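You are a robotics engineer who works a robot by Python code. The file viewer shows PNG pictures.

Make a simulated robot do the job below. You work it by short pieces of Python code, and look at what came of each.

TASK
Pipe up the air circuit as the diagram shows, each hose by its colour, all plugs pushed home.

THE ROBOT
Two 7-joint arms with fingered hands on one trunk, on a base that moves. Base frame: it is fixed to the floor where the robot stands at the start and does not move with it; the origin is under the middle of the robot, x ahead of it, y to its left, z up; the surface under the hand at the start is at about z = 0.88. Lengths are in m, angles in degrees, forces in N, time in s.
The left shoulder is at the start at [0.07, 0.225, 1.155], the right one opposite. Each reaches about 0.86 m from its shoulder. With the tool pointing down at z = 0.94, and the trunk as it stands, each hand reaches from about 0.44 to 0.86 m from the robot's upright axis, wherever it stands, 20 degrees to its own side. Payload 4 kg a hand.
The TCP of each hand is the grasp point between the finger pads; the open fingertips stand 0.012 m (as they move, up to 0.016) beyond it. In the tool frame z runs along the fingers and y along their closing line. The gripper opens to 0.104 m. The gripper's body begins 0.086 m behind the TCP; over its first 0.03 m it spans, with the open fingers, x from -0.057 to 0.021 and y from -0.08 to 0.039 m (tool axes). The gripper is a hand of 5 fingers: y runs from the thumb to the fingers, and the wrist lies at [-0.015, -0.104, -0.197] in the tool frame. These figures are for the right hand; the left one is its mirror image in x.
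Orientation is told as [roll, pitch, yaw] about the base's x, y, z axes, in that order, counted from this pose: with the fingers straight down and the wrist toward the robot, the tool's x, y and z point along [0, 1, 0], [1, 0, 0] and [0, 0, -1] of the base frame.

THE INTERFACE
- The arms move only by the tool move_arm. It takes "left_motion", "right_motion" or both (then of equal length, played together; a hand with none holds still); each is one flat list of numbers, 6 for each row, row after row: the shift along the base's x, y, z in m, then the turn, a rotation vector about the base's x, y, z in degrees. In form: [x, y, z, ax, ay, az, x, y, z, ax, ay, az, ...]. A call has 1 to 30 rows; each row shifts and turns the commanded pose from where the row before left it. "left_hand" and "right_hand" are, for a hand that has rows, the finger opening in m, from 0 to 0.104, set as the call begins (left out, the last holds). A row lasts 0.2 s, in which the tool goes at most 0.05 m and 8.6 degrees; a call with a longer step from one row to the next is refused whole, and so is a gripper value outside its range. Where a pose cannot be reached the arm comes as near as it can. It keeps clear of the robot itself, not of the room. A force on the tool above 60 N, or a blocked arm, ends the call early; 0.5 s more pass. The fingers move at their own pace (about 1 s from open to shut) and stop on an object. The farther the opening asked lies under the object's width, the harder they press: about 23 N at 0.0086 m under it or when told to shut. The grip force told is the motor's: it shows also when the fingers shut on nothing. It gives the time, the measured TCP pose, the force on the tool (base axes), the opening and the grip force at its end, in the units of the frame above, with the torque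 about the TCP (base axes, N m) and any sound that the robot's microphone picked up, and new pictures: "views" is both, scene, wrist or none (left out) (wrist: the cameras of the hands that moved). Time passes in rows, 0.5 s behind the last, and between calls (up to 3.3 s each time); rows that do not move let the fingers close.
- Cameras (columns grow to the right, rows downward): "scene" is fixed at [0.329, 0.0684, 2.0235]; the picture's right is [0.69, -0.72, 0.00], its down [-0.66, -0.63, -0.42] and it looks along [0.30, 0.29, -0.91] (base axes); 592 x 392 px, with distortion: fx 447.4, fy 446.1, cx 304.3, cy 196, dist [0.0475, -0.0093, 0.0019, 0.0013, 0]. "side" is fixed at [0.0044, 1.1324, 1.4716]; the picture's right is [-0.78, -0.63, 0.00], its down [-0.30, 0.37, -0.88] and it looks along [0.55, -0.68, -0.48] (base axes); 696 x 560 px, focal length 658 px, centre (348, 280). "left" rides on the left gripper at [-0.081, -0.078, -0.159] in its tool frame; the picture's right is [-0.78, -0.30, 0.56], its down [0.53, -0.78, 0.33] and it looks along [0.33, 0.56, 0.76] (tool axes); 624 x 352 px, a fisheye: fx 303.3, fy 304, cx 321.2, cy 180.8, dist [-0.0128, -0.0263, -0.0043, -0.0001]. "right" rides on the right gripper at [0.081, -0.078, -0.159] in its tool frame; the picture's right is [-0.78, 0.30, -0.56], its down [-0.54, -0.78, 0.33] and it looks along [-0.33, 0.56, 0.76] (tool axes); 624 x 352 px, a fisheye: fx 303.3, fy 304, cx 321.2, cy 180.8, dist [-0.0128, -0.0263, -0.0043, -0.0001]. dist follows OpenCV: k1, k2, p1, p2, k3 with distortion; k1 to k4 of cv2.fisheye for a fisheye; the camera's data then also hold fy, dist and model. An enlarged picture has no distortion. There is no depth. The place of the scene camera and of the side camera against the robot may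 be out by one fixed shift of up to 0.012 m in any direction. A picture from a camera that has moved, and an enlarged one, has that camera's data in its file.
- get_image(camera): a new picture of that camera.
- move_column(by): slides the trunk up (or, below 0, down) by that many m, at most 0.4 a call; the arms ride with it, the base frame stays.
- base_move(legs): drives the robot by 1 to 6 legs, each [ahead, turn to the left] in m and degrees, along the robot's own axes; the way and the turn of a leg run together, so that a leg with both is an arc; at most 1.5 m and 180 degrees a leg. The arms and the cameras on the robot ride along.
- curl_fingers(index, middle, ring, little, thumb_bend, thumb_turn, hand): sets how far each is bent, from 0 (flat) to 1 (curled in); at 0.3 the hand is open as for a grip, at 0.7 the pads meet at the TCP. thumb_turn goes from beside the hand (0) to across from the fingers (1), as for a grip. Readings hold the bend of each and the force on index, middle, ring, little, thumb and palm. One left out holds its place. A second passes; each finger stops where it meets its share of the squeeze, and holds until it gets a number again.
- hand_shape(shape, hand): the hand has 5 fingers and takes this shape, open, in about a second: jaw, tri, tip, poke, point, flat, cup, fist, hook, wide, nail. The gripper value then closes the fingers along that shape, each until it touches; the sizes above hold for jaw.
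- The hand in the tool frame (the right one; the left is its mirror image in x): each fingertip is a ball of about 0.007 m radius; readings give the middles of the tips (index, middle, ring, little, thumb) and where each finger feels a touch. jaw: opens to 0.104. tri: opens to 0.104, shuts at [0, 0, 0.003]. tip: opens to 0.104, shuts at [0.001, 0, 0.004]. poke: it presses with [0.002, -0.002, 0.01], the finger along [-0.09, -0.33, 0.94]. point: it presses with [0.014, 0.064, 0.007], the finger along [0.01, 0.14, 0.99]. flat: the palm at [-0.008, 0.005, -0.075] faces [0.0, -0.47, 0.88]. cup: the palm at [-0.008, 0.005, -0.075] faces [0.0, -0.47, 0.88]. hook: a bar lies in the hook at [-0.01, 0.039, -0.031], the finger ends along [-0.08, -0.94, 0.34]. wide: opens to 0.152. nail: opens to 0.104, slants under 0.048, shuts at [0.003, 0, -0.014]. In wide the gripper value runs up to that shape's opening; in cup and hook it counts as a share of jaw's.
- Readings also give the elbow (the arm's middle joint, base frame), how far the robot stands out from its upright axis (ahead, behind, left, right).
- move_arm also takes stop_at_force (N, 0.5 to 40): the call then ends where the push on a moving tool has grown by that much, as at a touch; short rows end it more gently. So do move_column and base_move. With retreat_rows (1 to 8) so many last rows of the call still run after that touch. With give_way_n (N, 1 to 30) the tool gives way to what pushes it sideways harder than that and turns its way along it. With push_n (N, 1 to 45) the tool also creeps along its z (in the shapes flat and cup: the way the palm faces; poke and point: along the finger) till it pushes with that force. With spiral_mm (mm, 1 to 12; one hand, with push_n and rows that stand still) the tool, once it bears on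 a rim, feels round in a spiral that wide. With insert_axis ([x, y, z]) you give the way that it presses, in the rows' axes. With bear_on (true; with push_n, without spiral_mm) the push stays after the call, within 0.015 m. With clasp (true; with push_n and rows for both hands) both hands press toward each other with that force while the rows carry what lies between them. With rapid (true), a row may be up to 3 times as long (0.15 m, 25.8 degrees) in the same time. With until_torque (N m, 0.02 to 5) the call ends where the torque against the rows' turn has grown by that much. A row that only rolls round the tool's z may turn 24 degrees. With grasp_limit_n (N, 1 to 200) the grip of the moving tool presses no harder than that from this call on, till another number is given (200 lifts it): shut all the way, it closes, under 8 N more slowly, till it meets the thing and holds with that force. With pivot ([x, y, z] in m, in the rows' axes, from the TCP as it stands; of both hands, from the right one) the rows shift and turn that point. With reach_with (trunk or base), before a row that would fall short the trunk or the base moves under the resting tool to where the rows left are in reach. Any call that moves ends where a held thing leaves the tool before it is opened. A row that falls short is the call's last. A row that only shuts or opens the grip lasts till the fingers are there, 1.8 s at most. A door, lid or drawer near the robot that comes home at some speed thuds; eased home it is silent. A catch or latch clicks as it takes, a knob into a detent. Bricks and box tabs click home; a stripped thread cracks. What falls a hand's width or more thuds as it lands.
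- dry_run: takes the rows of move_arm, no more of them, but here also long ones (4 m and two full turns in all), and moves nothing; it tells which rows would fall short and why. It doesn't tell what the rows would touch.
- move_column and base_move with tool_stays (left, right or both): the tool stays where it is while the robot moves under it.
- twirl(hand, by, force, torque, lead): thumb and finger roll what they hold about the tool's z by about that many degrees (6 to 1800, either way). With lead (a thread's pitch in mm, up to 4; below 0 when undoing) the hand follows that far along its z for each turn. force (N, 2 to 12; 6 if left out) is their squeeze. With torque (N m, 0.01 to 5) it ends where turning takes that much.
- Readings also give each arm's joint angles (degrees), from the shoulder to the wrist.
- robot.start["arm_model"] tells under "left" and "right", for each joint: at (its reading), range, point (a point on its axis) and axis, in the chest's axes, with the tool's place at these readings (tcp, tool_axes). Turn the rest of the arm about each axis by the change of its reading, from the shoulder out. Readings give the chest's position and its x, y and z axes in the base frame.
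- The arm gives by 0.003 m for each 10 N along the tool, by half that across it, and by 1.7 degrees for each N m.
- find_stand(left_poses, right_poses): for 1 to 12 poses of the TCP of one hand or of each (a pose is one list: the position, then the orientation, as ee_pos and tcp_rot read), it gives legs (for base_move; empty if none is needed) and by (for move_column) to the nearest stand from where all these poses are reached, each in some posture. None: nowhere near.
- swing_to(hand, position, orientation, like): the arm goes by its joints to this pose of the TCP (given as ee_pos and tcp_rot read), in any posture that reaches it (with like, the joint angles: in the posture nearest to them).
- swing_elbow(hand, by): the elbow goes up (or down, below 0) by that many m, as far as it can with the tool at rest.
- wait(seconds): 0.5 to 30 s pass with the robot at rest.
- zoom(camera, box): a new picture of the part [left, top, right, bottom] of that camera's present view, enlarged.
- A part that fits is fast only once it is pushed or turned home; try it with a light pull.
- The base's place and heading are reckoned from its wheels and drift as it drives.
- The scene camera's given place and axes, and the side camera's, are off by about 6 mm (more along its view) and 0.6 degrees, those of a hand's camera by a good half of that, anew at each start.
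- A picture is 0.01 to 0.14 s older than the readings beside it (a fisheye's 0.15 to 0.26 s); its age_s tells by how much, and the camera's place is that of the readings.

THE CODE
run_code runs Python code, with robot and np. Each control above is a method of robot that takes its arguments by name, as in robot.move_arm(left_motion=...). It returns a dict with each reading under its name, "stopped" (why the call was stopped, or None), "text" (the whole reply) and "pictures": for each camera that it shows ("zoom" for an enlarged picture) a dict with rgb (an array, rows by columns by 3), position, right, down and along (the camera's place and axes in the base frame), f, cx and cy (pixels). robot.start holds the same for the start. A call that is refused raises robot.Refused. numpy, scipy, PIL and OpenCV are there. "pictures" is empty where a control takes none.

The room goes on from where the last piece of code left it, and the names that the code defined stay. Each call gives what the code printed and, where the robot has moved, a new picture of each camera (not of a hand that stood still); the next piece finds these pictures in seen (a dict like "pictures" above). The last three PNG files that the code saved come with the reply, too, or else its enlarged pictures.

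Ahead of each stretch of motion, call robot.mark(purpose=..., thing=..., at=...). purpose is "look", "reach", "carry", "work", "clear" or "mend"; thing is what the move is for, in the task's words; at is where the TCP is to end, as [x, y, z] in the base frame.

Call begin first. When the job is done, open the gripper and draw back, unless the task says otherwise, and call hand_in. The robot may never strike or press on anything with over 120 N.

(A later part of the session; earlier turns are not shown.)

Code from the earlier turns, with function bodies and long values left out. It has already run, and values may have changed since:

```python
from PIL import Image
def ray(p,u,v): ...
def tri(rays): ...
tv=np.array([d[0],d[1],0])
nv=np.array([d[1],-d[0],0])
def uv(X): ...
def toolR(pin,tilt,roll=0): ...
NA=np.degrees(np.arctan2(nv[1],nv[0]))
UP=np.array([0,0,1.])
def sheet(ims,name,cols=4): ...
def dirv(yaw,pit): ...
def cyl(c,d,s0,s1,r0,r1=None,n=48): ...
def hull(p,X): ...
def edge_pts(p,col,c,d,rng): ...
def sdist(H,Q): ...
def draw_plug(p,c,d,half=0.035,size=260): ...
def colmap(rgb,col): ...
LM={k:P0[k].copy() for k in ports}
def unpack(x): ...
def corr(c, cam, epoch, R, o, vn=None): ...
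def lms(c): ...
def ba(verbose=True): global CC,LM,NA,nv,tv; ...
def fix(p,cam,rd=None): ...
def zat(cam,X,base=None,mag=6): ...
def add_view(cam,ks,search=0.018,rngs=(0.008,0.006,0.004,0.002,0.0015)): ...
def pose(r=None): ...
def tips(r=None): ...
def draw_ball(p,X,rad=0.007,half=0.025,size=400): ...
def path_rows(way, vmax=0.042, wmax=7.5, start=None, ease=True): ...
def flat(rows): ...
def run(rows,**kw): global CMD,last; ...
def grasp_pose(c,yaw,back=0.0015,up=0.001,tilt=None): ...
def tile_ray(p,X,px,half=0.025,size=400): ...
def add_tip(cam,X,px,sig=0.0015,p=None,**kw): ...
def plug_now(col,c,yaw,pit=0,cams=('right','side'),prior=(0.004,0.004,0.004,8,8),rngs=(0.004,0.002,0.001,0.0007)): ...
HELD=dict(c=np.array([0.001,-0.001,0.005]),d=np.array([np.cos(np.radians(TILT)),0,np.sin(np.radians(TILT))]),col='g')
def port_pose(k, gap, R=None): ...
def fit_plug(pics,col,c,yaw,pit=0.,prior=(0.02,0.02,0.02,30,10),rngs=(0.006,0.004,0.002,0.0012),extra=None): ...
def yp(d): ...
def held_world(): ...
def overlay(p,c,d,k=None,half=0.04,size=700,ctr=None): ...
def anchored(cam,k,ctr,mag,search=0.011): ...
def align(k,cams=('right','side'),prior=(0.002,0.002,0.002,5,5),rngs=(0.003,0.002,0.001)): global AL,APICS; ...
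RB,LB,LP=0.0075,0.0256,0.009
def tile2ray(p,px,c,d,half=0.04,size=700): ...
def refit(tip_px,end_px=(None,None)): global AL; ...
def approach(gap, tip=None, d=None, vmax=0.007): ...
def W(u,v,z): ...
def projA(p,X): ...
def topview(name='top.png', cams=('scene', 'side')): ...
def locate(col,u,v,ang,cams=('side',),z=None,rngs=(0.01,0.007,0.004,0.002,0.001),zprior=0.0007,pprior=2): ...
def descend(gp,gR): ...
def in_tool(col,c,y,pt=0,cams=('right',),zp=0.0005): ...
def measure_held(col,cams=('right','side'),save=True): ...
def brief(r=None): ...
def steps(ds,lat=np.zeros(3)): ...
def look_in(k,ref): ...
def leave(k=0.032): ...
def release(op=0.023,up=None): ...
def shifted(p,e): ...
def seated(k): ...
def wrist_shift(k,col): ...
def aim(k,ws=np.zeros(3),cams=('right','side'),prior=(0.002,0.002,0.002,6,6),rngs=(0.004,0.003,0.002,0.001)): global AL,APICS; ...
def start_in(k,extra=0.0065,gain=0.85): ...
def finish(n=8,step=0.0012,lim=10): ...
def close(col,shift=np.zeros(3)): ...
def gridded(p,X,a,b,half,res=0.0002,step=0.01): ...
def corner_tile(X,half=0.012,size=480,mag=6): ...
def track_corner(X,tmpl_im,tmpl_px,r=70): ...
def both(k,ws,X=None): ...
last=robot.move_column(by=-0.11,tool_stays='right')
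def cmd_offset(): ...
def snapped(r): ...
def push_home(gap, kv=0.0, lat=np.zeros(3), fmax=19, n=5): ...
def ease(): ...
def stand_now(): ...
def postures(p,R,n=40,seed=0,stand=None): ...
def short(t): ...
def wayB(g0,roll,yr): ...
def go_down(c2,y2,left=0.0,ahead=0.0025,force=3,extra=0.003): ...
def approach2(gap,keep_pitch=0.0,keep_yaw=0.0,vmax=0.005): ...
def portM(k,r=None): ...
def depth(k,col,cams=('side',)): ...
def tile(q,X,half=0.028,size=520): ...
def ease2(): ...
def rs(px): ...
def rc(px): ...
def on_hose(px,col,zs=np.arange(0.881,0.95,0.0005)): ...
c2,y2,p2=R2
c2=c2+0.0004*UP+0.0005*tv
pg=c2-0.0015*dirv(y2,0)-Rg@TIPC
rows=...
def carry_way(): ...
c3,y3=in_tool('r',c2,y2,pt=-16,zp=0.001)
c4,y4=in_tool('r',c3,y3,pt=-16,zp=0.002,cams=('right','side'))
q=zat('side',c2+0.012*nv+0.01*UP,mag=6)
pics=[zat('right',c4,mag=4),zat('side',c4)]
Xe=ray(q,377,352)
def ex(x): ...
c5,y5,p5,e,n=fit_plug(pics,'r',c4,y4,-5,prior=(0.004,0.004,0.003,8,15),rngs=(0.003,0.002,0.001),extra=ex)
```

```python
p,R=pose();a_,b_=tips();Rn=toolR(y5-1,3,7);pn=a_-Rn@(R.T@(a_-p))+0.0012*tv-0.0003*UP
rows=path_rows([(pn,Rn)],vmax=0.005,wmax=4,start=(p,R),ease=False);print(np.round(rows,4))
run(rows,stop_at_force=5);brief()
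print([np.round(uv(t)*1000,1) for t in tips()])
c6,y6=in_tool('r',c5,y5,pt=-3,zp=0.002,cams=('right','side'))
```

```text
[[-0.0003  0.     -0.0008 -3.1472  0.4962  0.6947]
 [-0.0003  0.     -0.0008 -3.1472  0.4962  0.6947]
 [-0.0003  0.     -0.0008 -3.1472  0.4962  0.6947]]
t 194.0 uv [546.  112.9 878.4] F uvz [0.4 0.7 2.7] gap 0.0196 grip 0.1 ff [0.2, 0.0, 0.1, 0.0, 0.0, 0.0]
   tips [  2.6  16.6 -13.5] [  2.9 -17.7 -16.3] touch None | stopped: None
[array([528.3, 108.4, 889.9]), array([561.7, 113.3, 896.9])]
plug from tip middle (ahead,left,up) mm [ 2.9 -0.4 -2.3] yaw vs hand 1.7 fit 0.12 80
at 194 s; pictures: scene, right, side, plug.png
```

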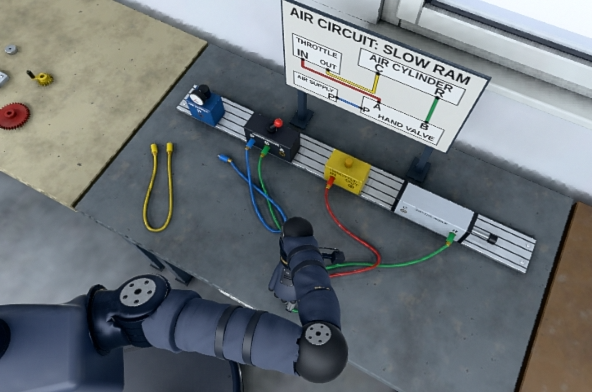

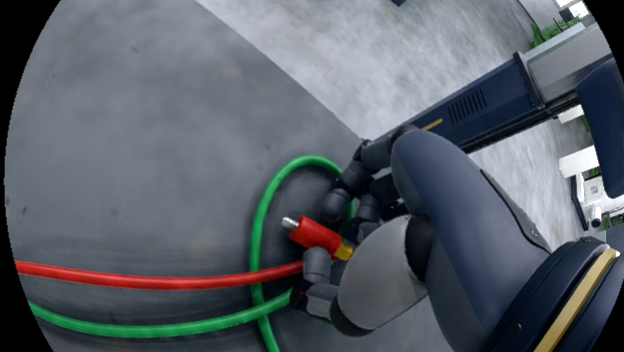

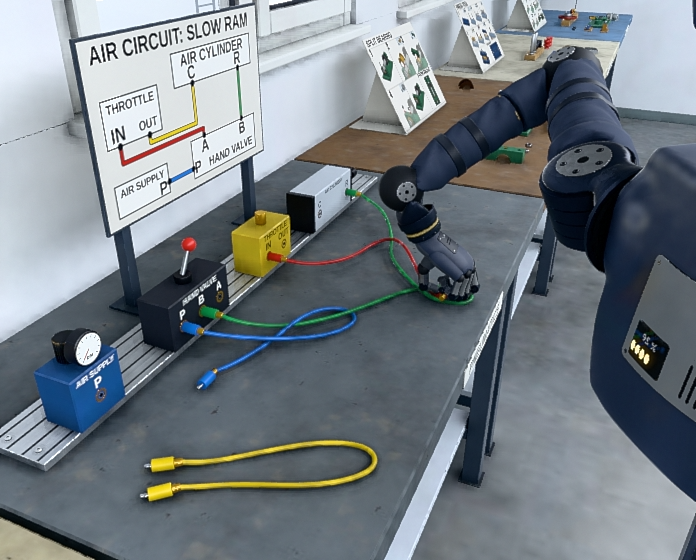

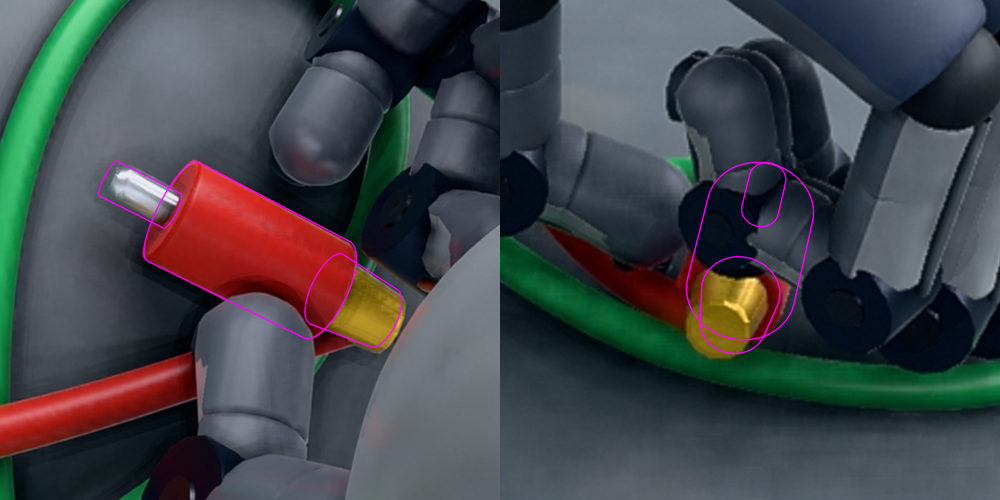

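```python
robot.mark(purpose='reach',thing='second plug of the red hose',at=flat(pose()[0]))
close('r',shift=0.001*dirv(y5,0)-0.0003*UP)
measure_held('r');print([np.round(uv(t)*1000,1) for t in tips()]);c,d=held_world();print(np.round(uv(c)*1000,1))
q=zat('right',c2+0.006*nv,mag=4);Image.fromarray((255*(q['rgb']/255.)**0.7).astype(np.uint8)).save('wr.png')
q=zat('side',c2+0.012*nv+0.01*UP,mag=6);Image.fromarray(q['rgb']).save('sd.png')
```

```text
t 195.8 uv [547.  112.7 877.6] F uvz [1.6 0.2 3.8] gap 0.0075 grip 22.6 ff [19.5, 0.1, 0.0, 0.1, 18.5, 0.1]
   tips [  3.3   9.8 -13.3] [  3.2 -13.6 -15.3] touch [[0.0002, 0.0056, -0.0093], None, None, None, [0.0005, -0.0076, -0.0104]] | stopped: None
held {'c': array([ 0.0058, -0.0015, -0.014 ]), 'd': array([ 0.9878, -0.0036,  0.1555]), 'col': 'r'} pitch -5.7 fit 0.08 65
held {'c': array([ 0.0058, -0.0015, -0.0139]), 'd': array([ 0.9881, -0.0041,  0.1537]), 'col': 'r'} pitch -5.6 fit 0.11 70
[array([536.1, 108.4, 889.7]), array([558.7, 112.1, 894.6])]
[547.4 107.7 891.9]
at 196 s; pictures: scene, right, side, held.png, wr.png, sd.png
```

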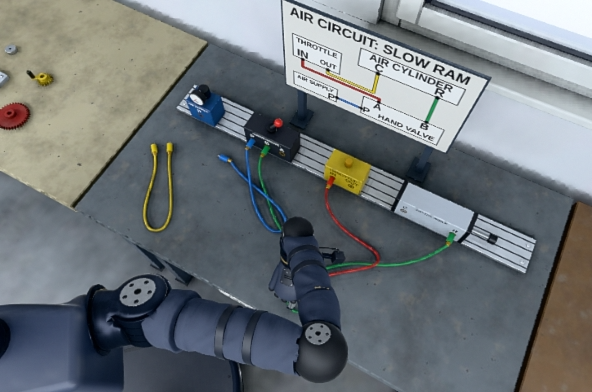

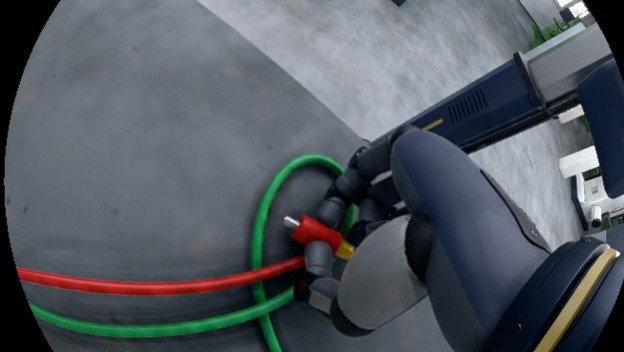

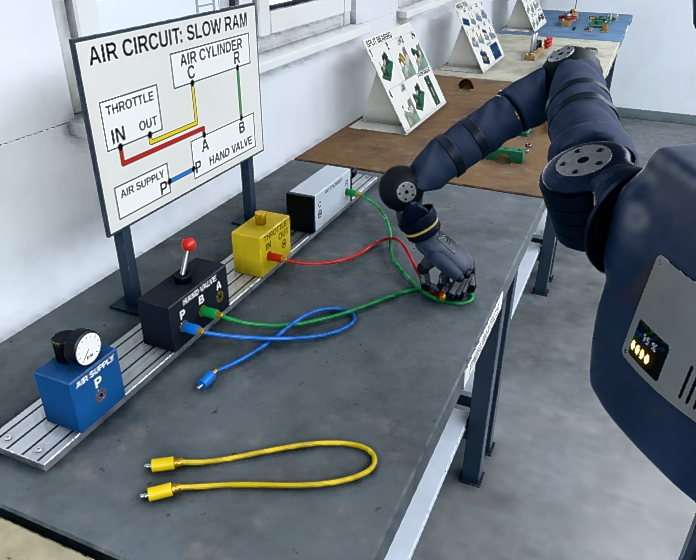

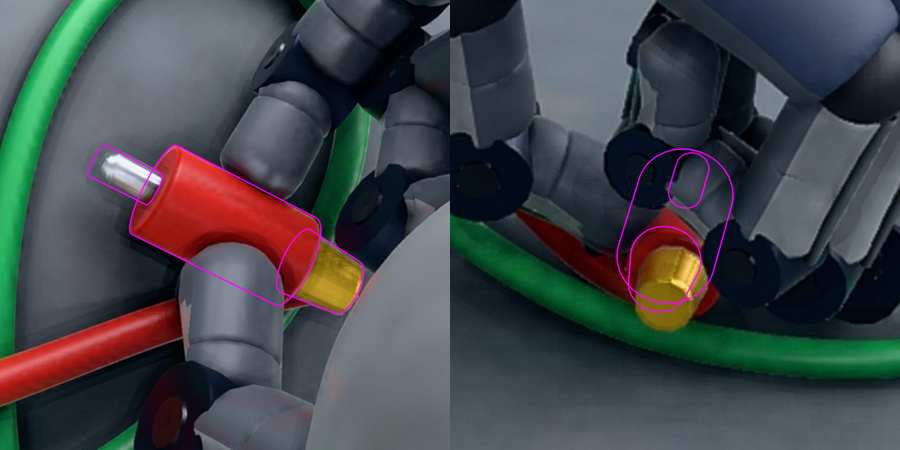

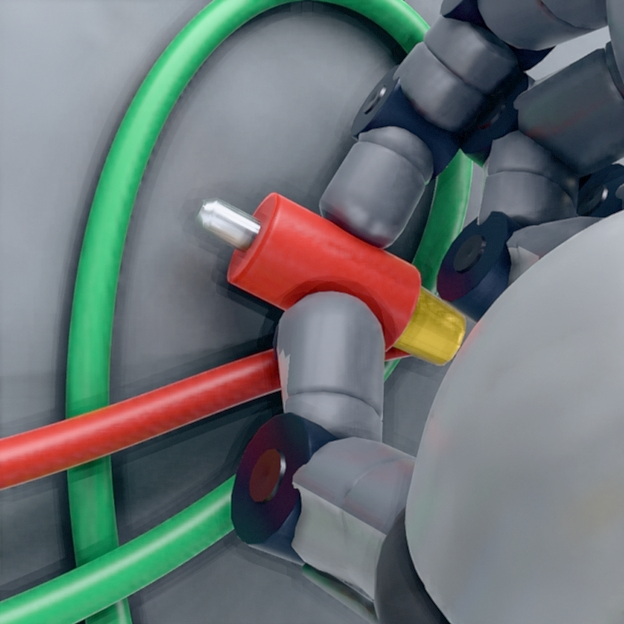

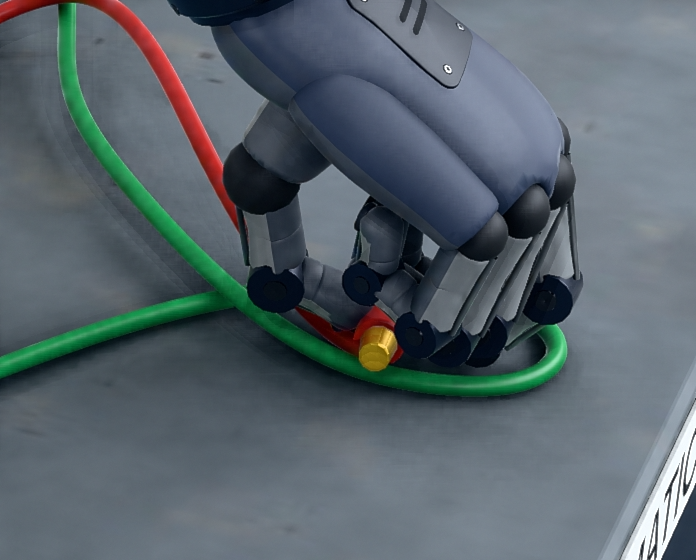

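```python
HELD['c']=HELD['c']+np.array([-0.0007,0,0.0015])
p,R=pose();CMD=[p,R]
tp,tR=port_pose('VA',0.012,toolR(NA,9,25))
robot.mark(purpose='carry',thing='second plug of the red hose, to port A of the hand valve',at=flat(tp))
lift=np.array([[0,0,0.006,0,0,0],[0,0,0.010,0,0,0]])
st=(p+0.016*UP,R)
way=[(p+0.07*UP+0.008*tv,toolR(y5,22,9)),(W(0.60,0.22,1.0),toolR(NA-58,38,15))]
rows=np.r_[lift,path_rows(way,start=st,vmax=0.032,wmax=6.5)];print(len(rows),short(robot.dry_run(right_motion=flat(rows))['text']))
run(rows);brief()
q=zat('side',pose()[0],mag=3);Image.fromarray(q['rgb']).save('sd.png')
```

```text
11 OK
t 198.6 uv [599.1 219.8 998.8] F uvz [ 0.3  0.1 -0.7] gap 0.0064 grip 23.3 ff [20.7, 0.1, 0.1, 0.1, 21.5, 0.1]
   tips [  3.3   9.8 -13.3] [  3.2 -13.6 -15.3] touch [[-0.0004, 0.0055, -0.008], None, None, None, [0.0009, -0.008, -0.0094]] | stopped: None
at 199 s; pictures: scene, right, side, sd.png
```

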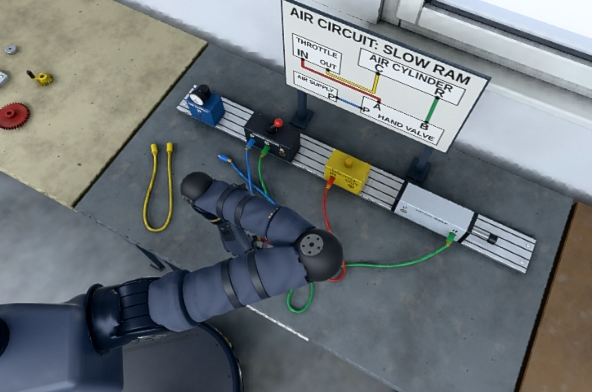

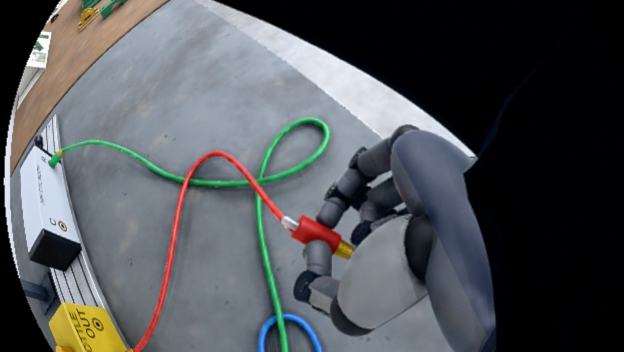

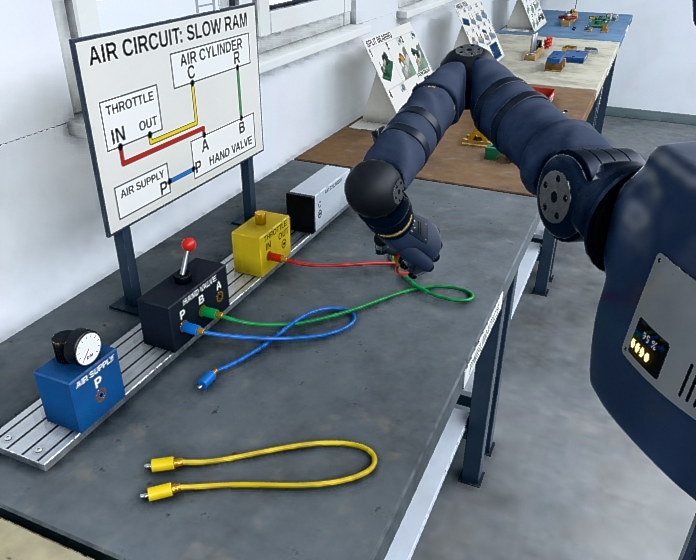

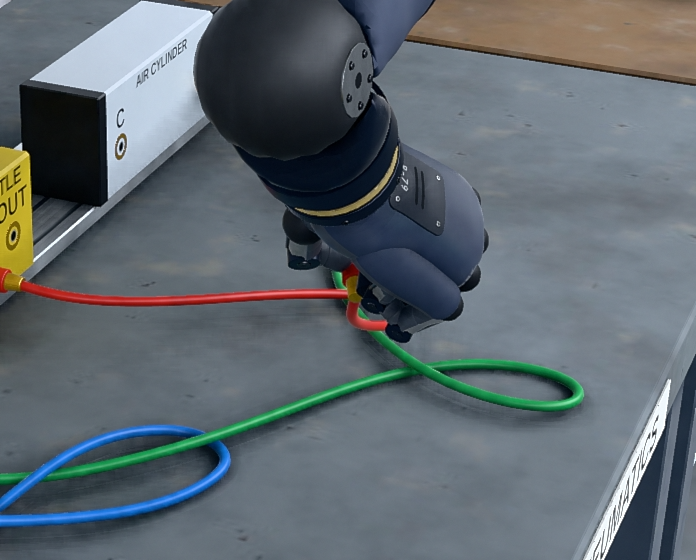

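```python
p,R=pose();c,d=held_world();q=zat('right',c,mag=4)
c7,y7,p7,e,n=fit_plug([q],'r',c,*yp(d),prior=(0.002,0.002,0.002,5,5),rngs=(0.003,0.002,0.001))
print(np.round(R.T@(c7-p)*1000,1),np.round(R.T@dirv(y7,p7),3),e,n,HELD)
sheet([draw_plug(q,c7,dirv(y7,p7),size=500)],'plug.png',1)
tp,tR=port_pose('VA',0.012,toolR(NA,9,25))
way=[(W(0.67,0.40,0.995),toolR(NA-18,34,20)),(W(0.765,0.365,0.95),toolR(NA,18,25)),(tp-0.015*nv+0.003*UP,tR),(tp,tR)]
rows=path_rows(way,vmax=0.036,wmax=7);print(len(rows),short(robot.dry_run(right_motion=flat(rows))['text']),np.round(uv(tp)*1000,1))
```

```text
[  4.8  -0.7 -13.6] [ 0.985 -0.038  0.166] 0.171672906549241 62 {'c': array([ 0.0051, -0.0015, -0.0124]), 'd': array([ 0.9881, -0.0041,  0.1537]), 'col': 'r'}
14 OK [821.5 335.  914.7]
at 199 s; pictures: scene, side, plug.png
```

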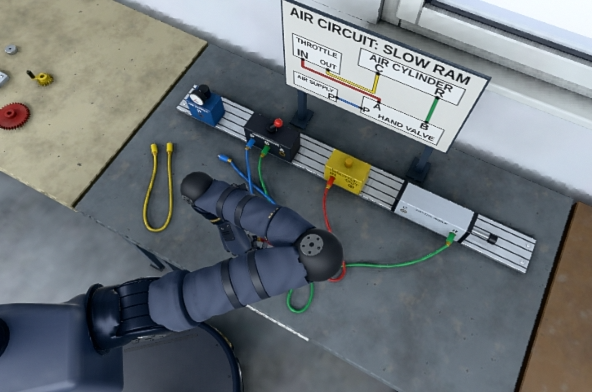

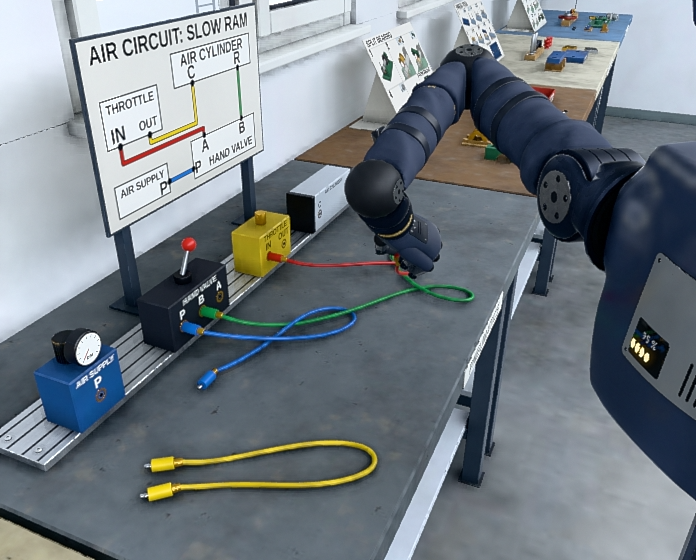

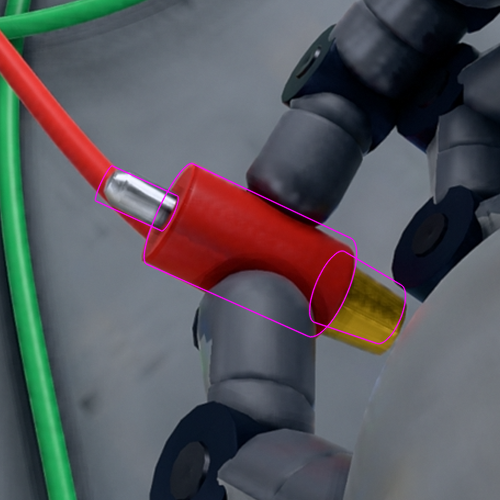

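```python
S=fix(robot.get_image(camera='side')['pictures']['side'],'side');C_=fix(robot.get_image(camera='scene')['pictures']['scene'],'scene')
K,e=tri([ray(S,188,245),ray(C_,278,124)]);print('knob',np.round(uv(K),3),e,'camera at home',np.round(uv(tp+0.021*nv+tR@np.array([0.081,-0.078,-0.159])),3))
cam=tp+0.021*nv+tR@np.array([0.081,-0.078,-0.159])
if np.linalg.norm(cam-K)>0.06:
    run(rows);brief();print(last['right_joint angles'])
    ws=wrist_shift('VB','g');aim('VA',ws)
```

```text
knob [0.888 0.355 1.023] [0.0016, 0.0016] camera at home [0.898 0.334 1.101]
t 201.7 uv [820.9 335.  913.4] F uvz [ 0.7 -0.5  0.3] gap 0.0065 grip 23.2 ff [21.2, 0.1, 0.0, 0.0, 21.4, 0.0]
   tips [  3.3   9.8 -13.3] [  3.2 -13.6 -15.3] touch [[0.0008, 0.0058, -0.0092], None, None, None, [0.0014, -0.0082, -0.01]] | stopped: None
[-38.9, 111.2, 16.0, 97.5, -88.9, 70.8, -26.0]
wrist shift by VB [1.2 1.4 0.2] yaw 1.7 fit 0.1 64
tip-port [-11.4   2.4  -2.9] yaw 1.3 pitch -3.4 fit 0.1 107 vs model [ 1.2  1.8 -0.3]
at 202 s; pictures: scene, right, side, plug.png
```

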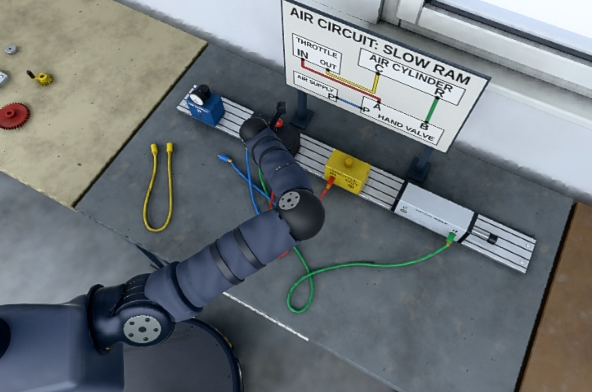

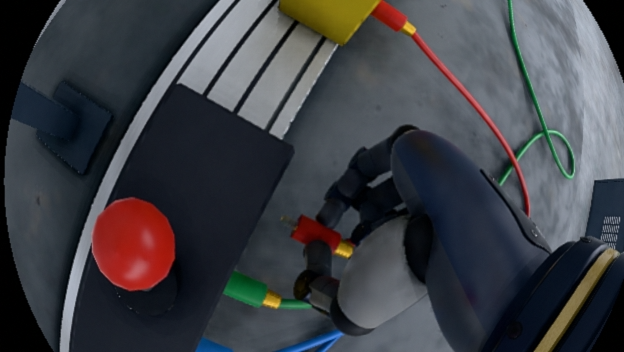

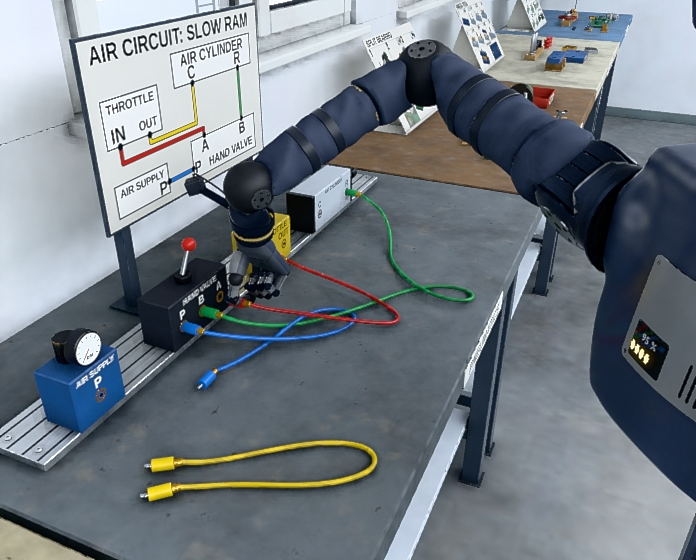

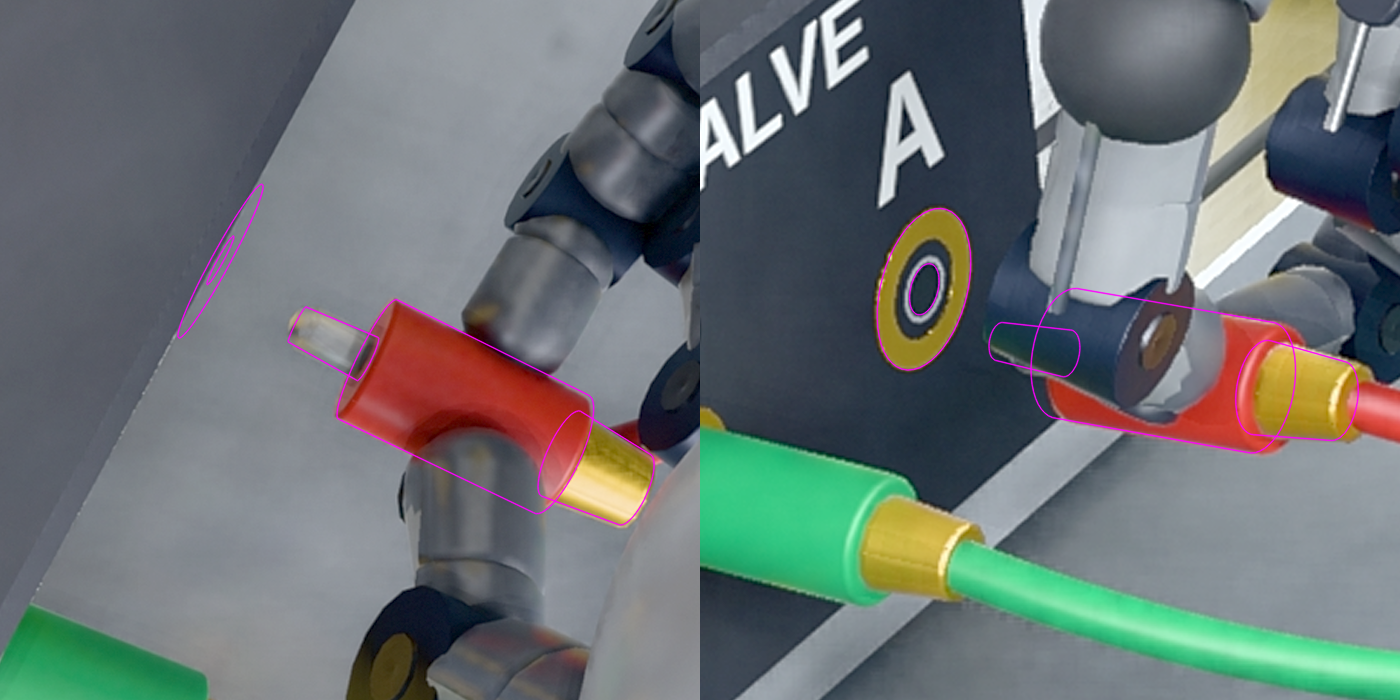

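```python
refit([(292,323),None],[None,(661,403)])
approach(0.004);brief()
ws=wrist_shift('VB','g');aim('VA',ws)
```

```text
tip-port (u,v,z) mm [-11.    2.5  -3.2] yaw err 9.2 pitch 1.1 fit 0.12 61
t 202.9 uv [828.6 337.3 916.9] F uvz [-0.  -0.4  0. ] gap 0.0065 grip 23.0 ff [21.3, 0.1, 0.0, 0.0, 21.3, 0.1]
   tips [  3.3   9.8 -13.3] [  3.2 -13.6 -15.3] touch [[0.0011, 0.0058, -0.0091], None, None, None, [0.001, -0.0085, -0.0096]] | stopped: None
wrist shift by VB [0.1 0.8 0.2] yaw 1.0 fit 0.05 53
tip-port [-6.3 -0.2  0.4] yaw -4.8 pitch -3.3 fit 0.23 112 vs model [-2.5  1.   1.9]
at 203 s; pictures: scene, right, side, plug.png
```

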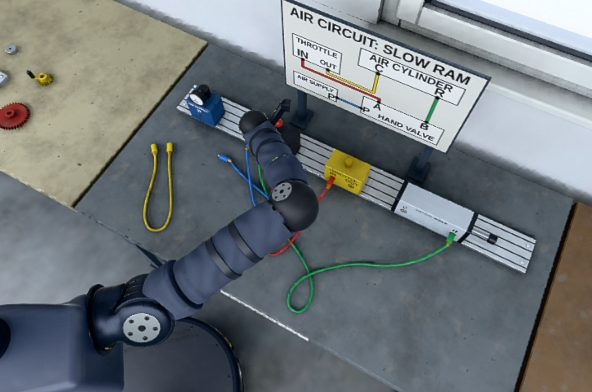

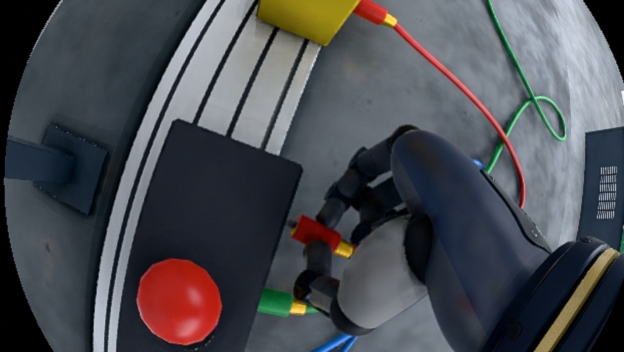

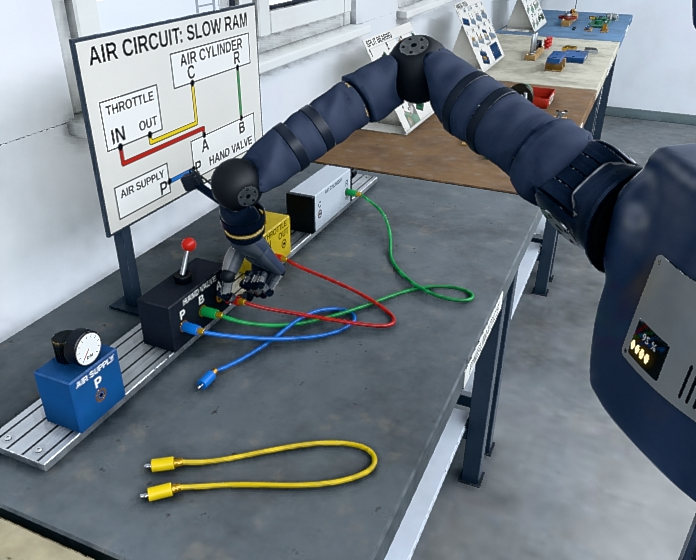

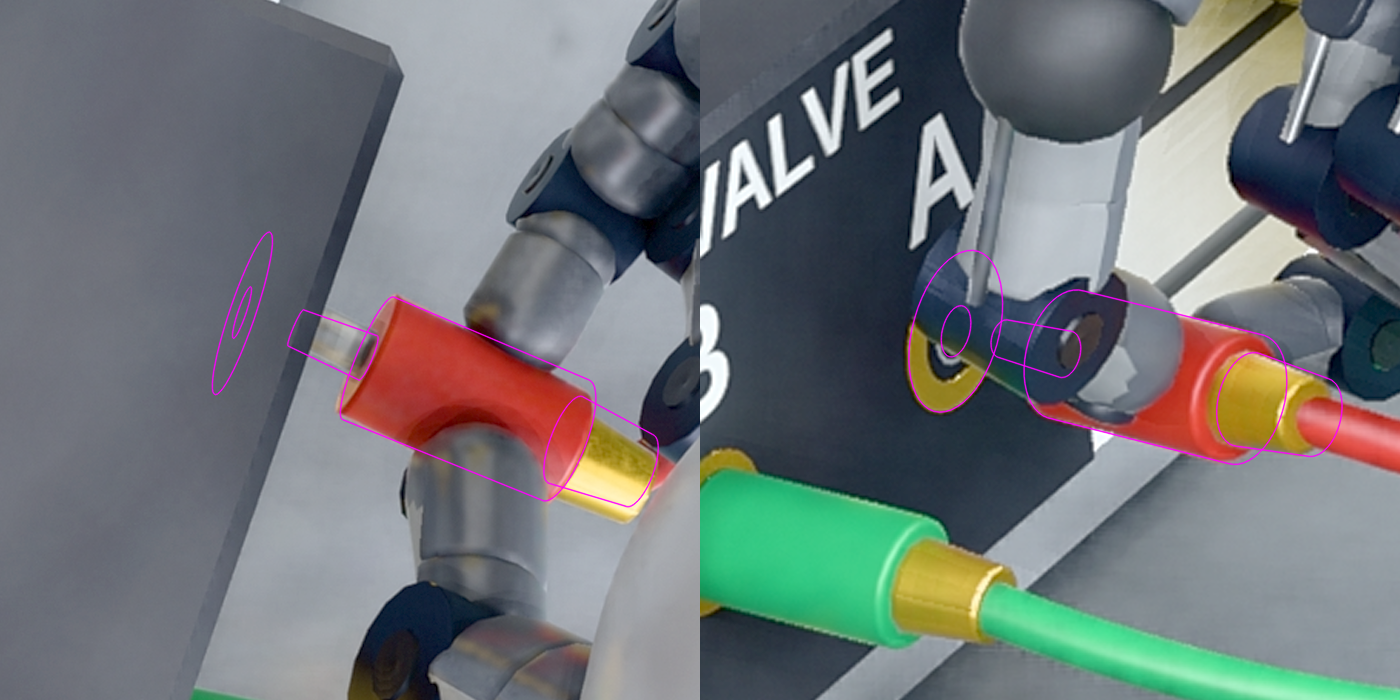

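```python
HELD['d']=np.array([0.985,-0.015,0.17]);HELD['d']/=np.linalg.norm(HELD['d']);HELD['c']=np.array([0.0050,-0.0012,-0.0125])
aim('VA',ws,prior=(0.002,0.002,0.002,3,4))
p,R=pose();print(np.round(R.T@(AL['c']-p)*1000,1),np.round(R.T@AL['d'],3),last['right_tcp_rot'])
```

```text
tip-port [-6.4 -1.1  0. ] yaw -8.7 pitch -5.6 fit 0.14 111 vs model [-0.5  0.6  0. ]
[  4.3  -1.6 -12.4] [0.975 0.025 0.222] [7.3, 24.7, -83.5]
at 203 s; pictures: plug.png
```

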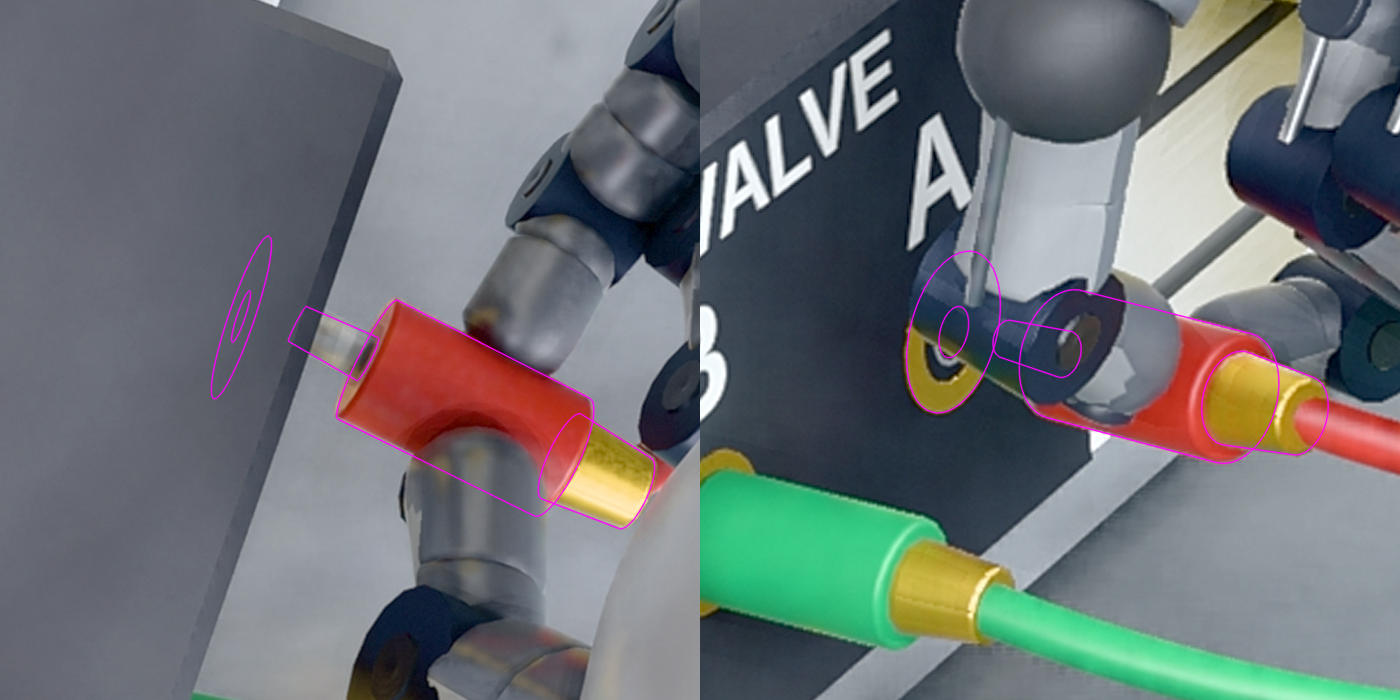

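```python
approach2(0.0035,keep_pitch=-0.5,keep_yaw=-0.5);brief()
ws=wrist_shift('VB','g');aim('VA',ws,prior=(0.002,0.002,0.002,3,4))
```

```text
t 204.1 uv [832.2 334.1 914.8] F uvz [ 0.4  0.4 -0.1] gap 0.0065 grip 23.7 ff [21.2, 0.0, 0.0, 0.0, 21.4, 0.0]
   tips [  3.3   9.8 -13.3] [  3.2 -13.6 -15.3] touch [[0.0009, 0.0067, -0.0085], None, None, None, [0.0014, -0.0076, -0.0099]] | stopped: None
wrist shift by VB [2.5 1.5 0. ] yaw 2.2 fit 0.08 62
tip-port [-2.6  0.6 -0.3] yaw 0.7 pitch -0.6 fit 0.22 117 vs model [ 0.3  1.1 -0.3]
at 204 s; pictures: scene, right, side, plug.png
```

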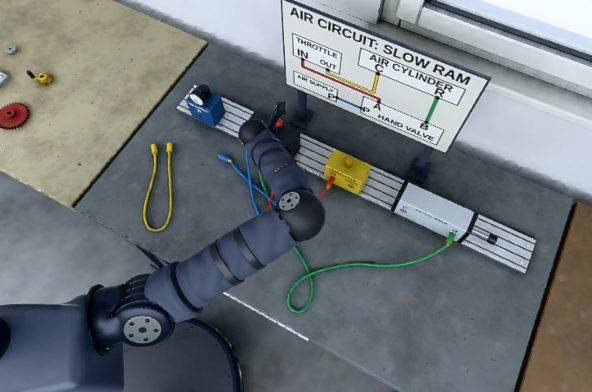

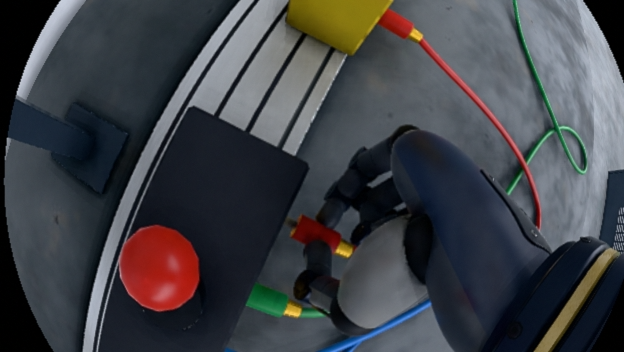

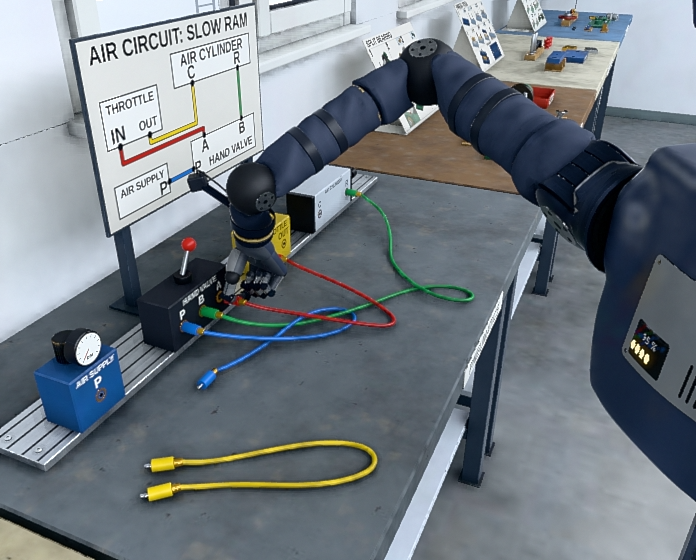

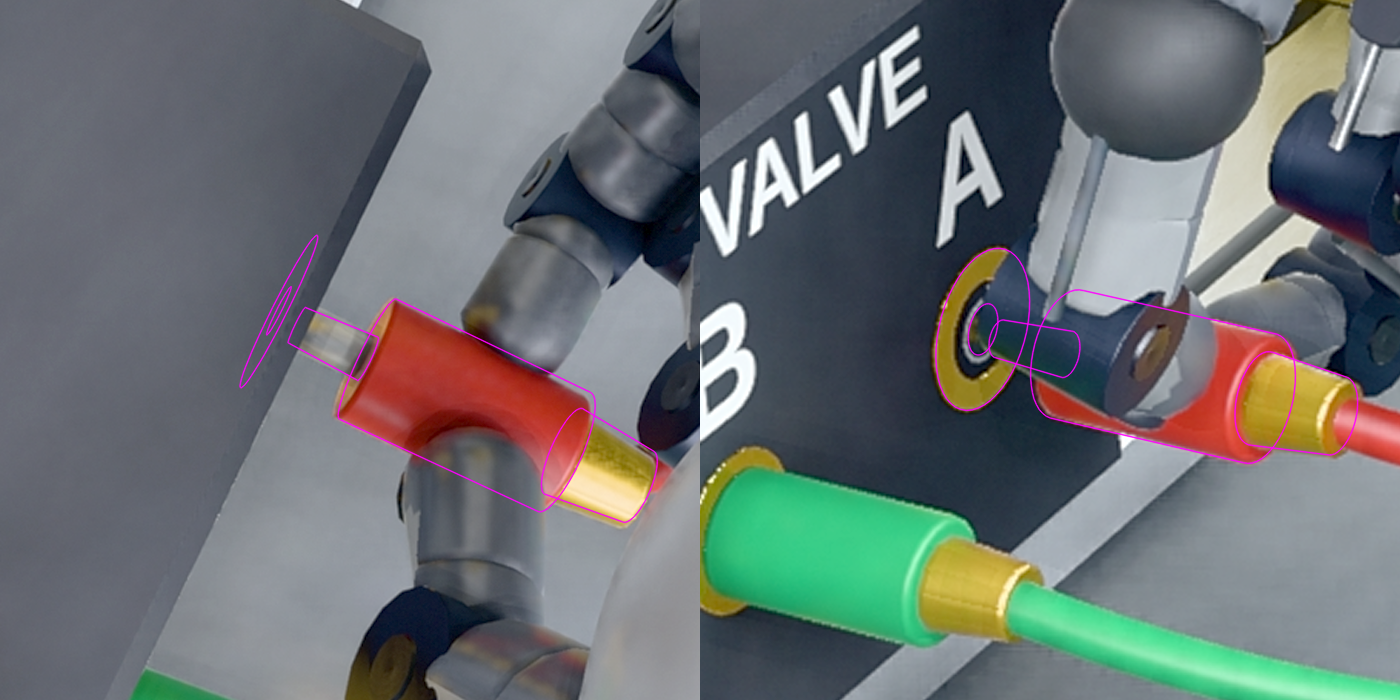

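```python
def push2(k,kv=0.1,fmax=19.5,n=5,kv0=None):
    off=uv(AL['tip']-LM[k]);gap=-off[0];lat=-off[1]*tv-off[2]*UP
    ref=uv(pose()[0]+lat);kv0=kv if kv0 is None else kv0
    rows=steps([gap/2+0.0005]*2+[0.0012]*5,lat)
    for r in rows[-2:]: r[:3]+=0.0012*kv0*tv
    run(rows+[np.zeros(6)]*2,stop_at_force=12);brief();portM(k)
    for i in range(n):
        if last['stopped'] and 'left the tool' in last['stopped']: return False
        F=uv(np.array(last.get('right_mean force',last['right_force'])))
        if snapped(last): return True
        e=ref-uv(pose()[0]);du=0.0012 if -F[0]<fmax-5 else (0.0005 if -F[0]<fmax-2 else 0)
        if du==0 and abs(e[1])<0.001: return False
        l=np.clip(e[1]*0.9,-0.002,0.002)*tv+np.clip(F[2]/6,-0.5,0.5)*0.001*UP
        run([np.r_[du*nv+du*kv*tv+l/3,0,0,0]]*3+[np.zeros(6)]*2,stop_at_force=10);brief();portM(k)
    return snapped(last)
robot.mark(purpose='work',thing='red hose plug into port A of the hand valve',at=flat(pose()[0]+0.012*nv))
ok=push2('VA',kv=0.1);print(ok)
q=depth('VA','r');Image.fromarray(tile(q,LM['VA']-0.01*nv,half=0.04,size=700)).save('cmp.png')
```

```text
t 206.0 uv [838.9 333.1 915.8] F uvz [-6.   0.6 -0.6] gap 0.0064 grip 23.3 ff [22.0, 0.1, 0.0, 0.1, 21.6, 0.0]
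   tips [  3.3   9.8 -13.3] [  2.  -12.8 -14.6] touch [[0.0003, 0.0065, -0.0105], None, None, None, [0.003, -0.0078, -0.0107]] | stopped: None
F [-6.   0.6 -0.6] M about port (u,v,z) [ 0.012 -0.029  0.011]
t 207.2 uv [840.2 333.5 914.5] F uvz [-9.4 -0.9 -0.2] gap 0.0064 grip 22.3 ff [22.6, 0.1, 0.0, 0.0, 21.1, 0.1]
   tips [  3.3   9.8 -13.3] [  0.8 -12.2 -14.6] touch [[0.0001, 0.0063, -0.0101], None, None, None, [0.0033, -0.0078, -0.0112]] | stopped: None
F [-9.4 -0.9 -0.2] M about port (u,v,z) [ 0.002  0.017 -0.017]
t 208.4 uv [841.8 333.1 915.6] F uvz [-12.8  -1.1  -0.4] gap 0.0063 grip 23.3 ff [22.2, 0.0, 0.1, 0.1, 20.9, 0.0]
   tips [  3.3   9.8 -13.3] [  0.8 -12.2 -14.6] touch [[0.0012, 0.0073, -0.0103], None, None, None, [0.0005, -0.0079, -0.0112]] | stopped: None
F [-12.8  -1.1  -0.4] M about port (u,v,z) [ 0.011  0.008 -0.042]
t 209.6 uv [845.6 335.  915.4] F uvz [-12.   -0.5  -0.5] gap 0.0064 grip 23.2 ff [22.8, 0.0, 0.0, 0.0, 21.6, 0.0]
   tips [  3.3   9.8 -13.3] [  0.9 -13.5 -15. ] touch [[0.0015, 0.0055, -0.0108], None, None, None, [0.0, -0.0079, -0.0106]] | stopped: None
   >> heard: snap
F [-12.   -0.5  -0.5] M about port (u,v,z) [ 0.016  0.001 -0.013]
True
VA tip-port [ 9.7  0.2 -0.1] 0.3 -0.3 0.15 47
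at 210 s; pictures: scene, right, side, cmp.png
```

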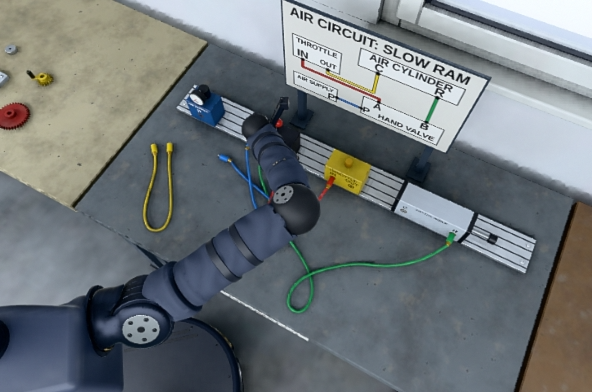

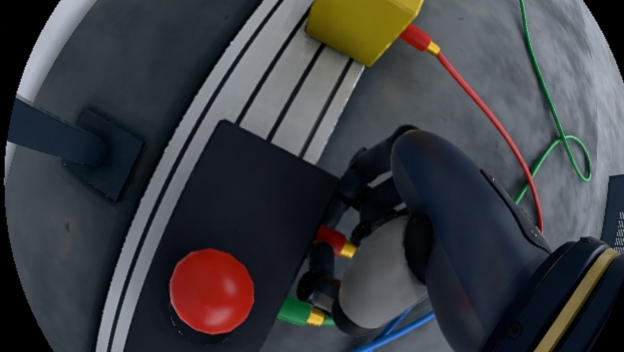

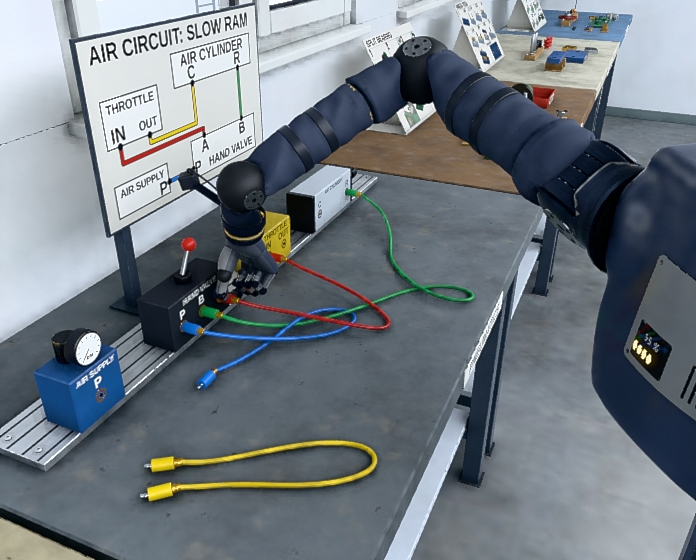

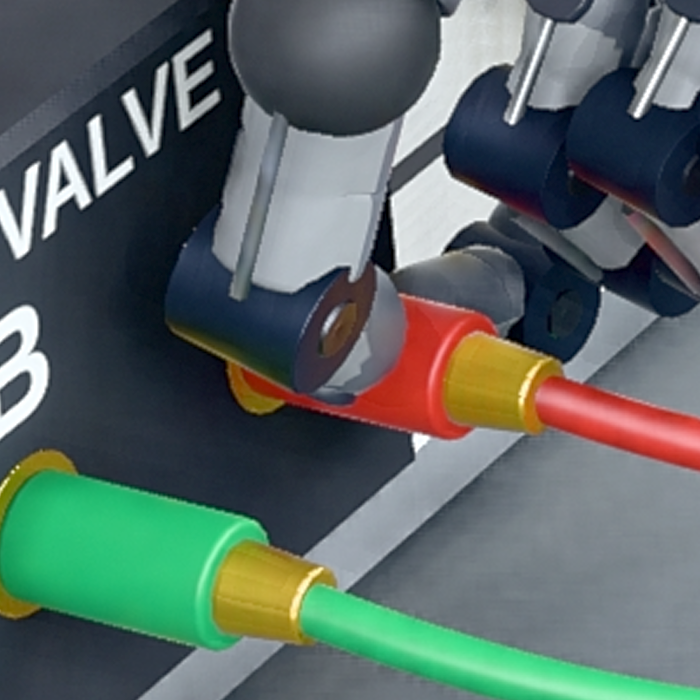

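```python
ease2();release(0.022)
q=depth('VA','r');Image.fromarray(tile(q,LM['VA']-0.01*nv,half=0.04,size=600)).save('cmp.png')
B1=locate('b',0.783,0.485,88,cams=('side','scene'))
print(last['right_joint angles'],last["right joints allow a turn about the tool's z of"],last['chest position'])
```

```text
t 210.4 uv [843.2 334.3 915.4] F uvz [ 1.5 -1.6  1.5] gap 0.0063 grip 23.0 ff [23.4, 0.0, 0.1, 0.1, 21.7, 0.0]
   tips [  3.3   9.8 -13.3] [  2.7 -13.2 -15.2] touch [[0.0024, 0.005, -0.0096], None, None, None, [0.0019, -0.008, -0.0113]] | stopped: None
t 211.9 uv [823.6 322.2 940.6] F uvz [-0.9  0.2  0.4] gap 0.0222 grip 0.0 ff [0.0, 0.0, 0.1, 0.0, 0.0, 0.1]
   tips [  1.5  18.3 -13.8] [  2.8 -18.4 -15.3] touch None | stopped: None
VA tip-port [9.5 1.1 0.3] -0.4 0.7 0.25 78
plug uv [0.7843 0.4841 0.8885] ang 90.2 pitch -1.0 fit 0.19 137
[-28.3, 106.0, 12.5, 101.7, -95.2, 76.0, -23.5] [220.0, -240.0] [0.0045, 0.451, 1.1768]
at 212 s; pictures: scene, right, side, cmp.png, plug.png
```

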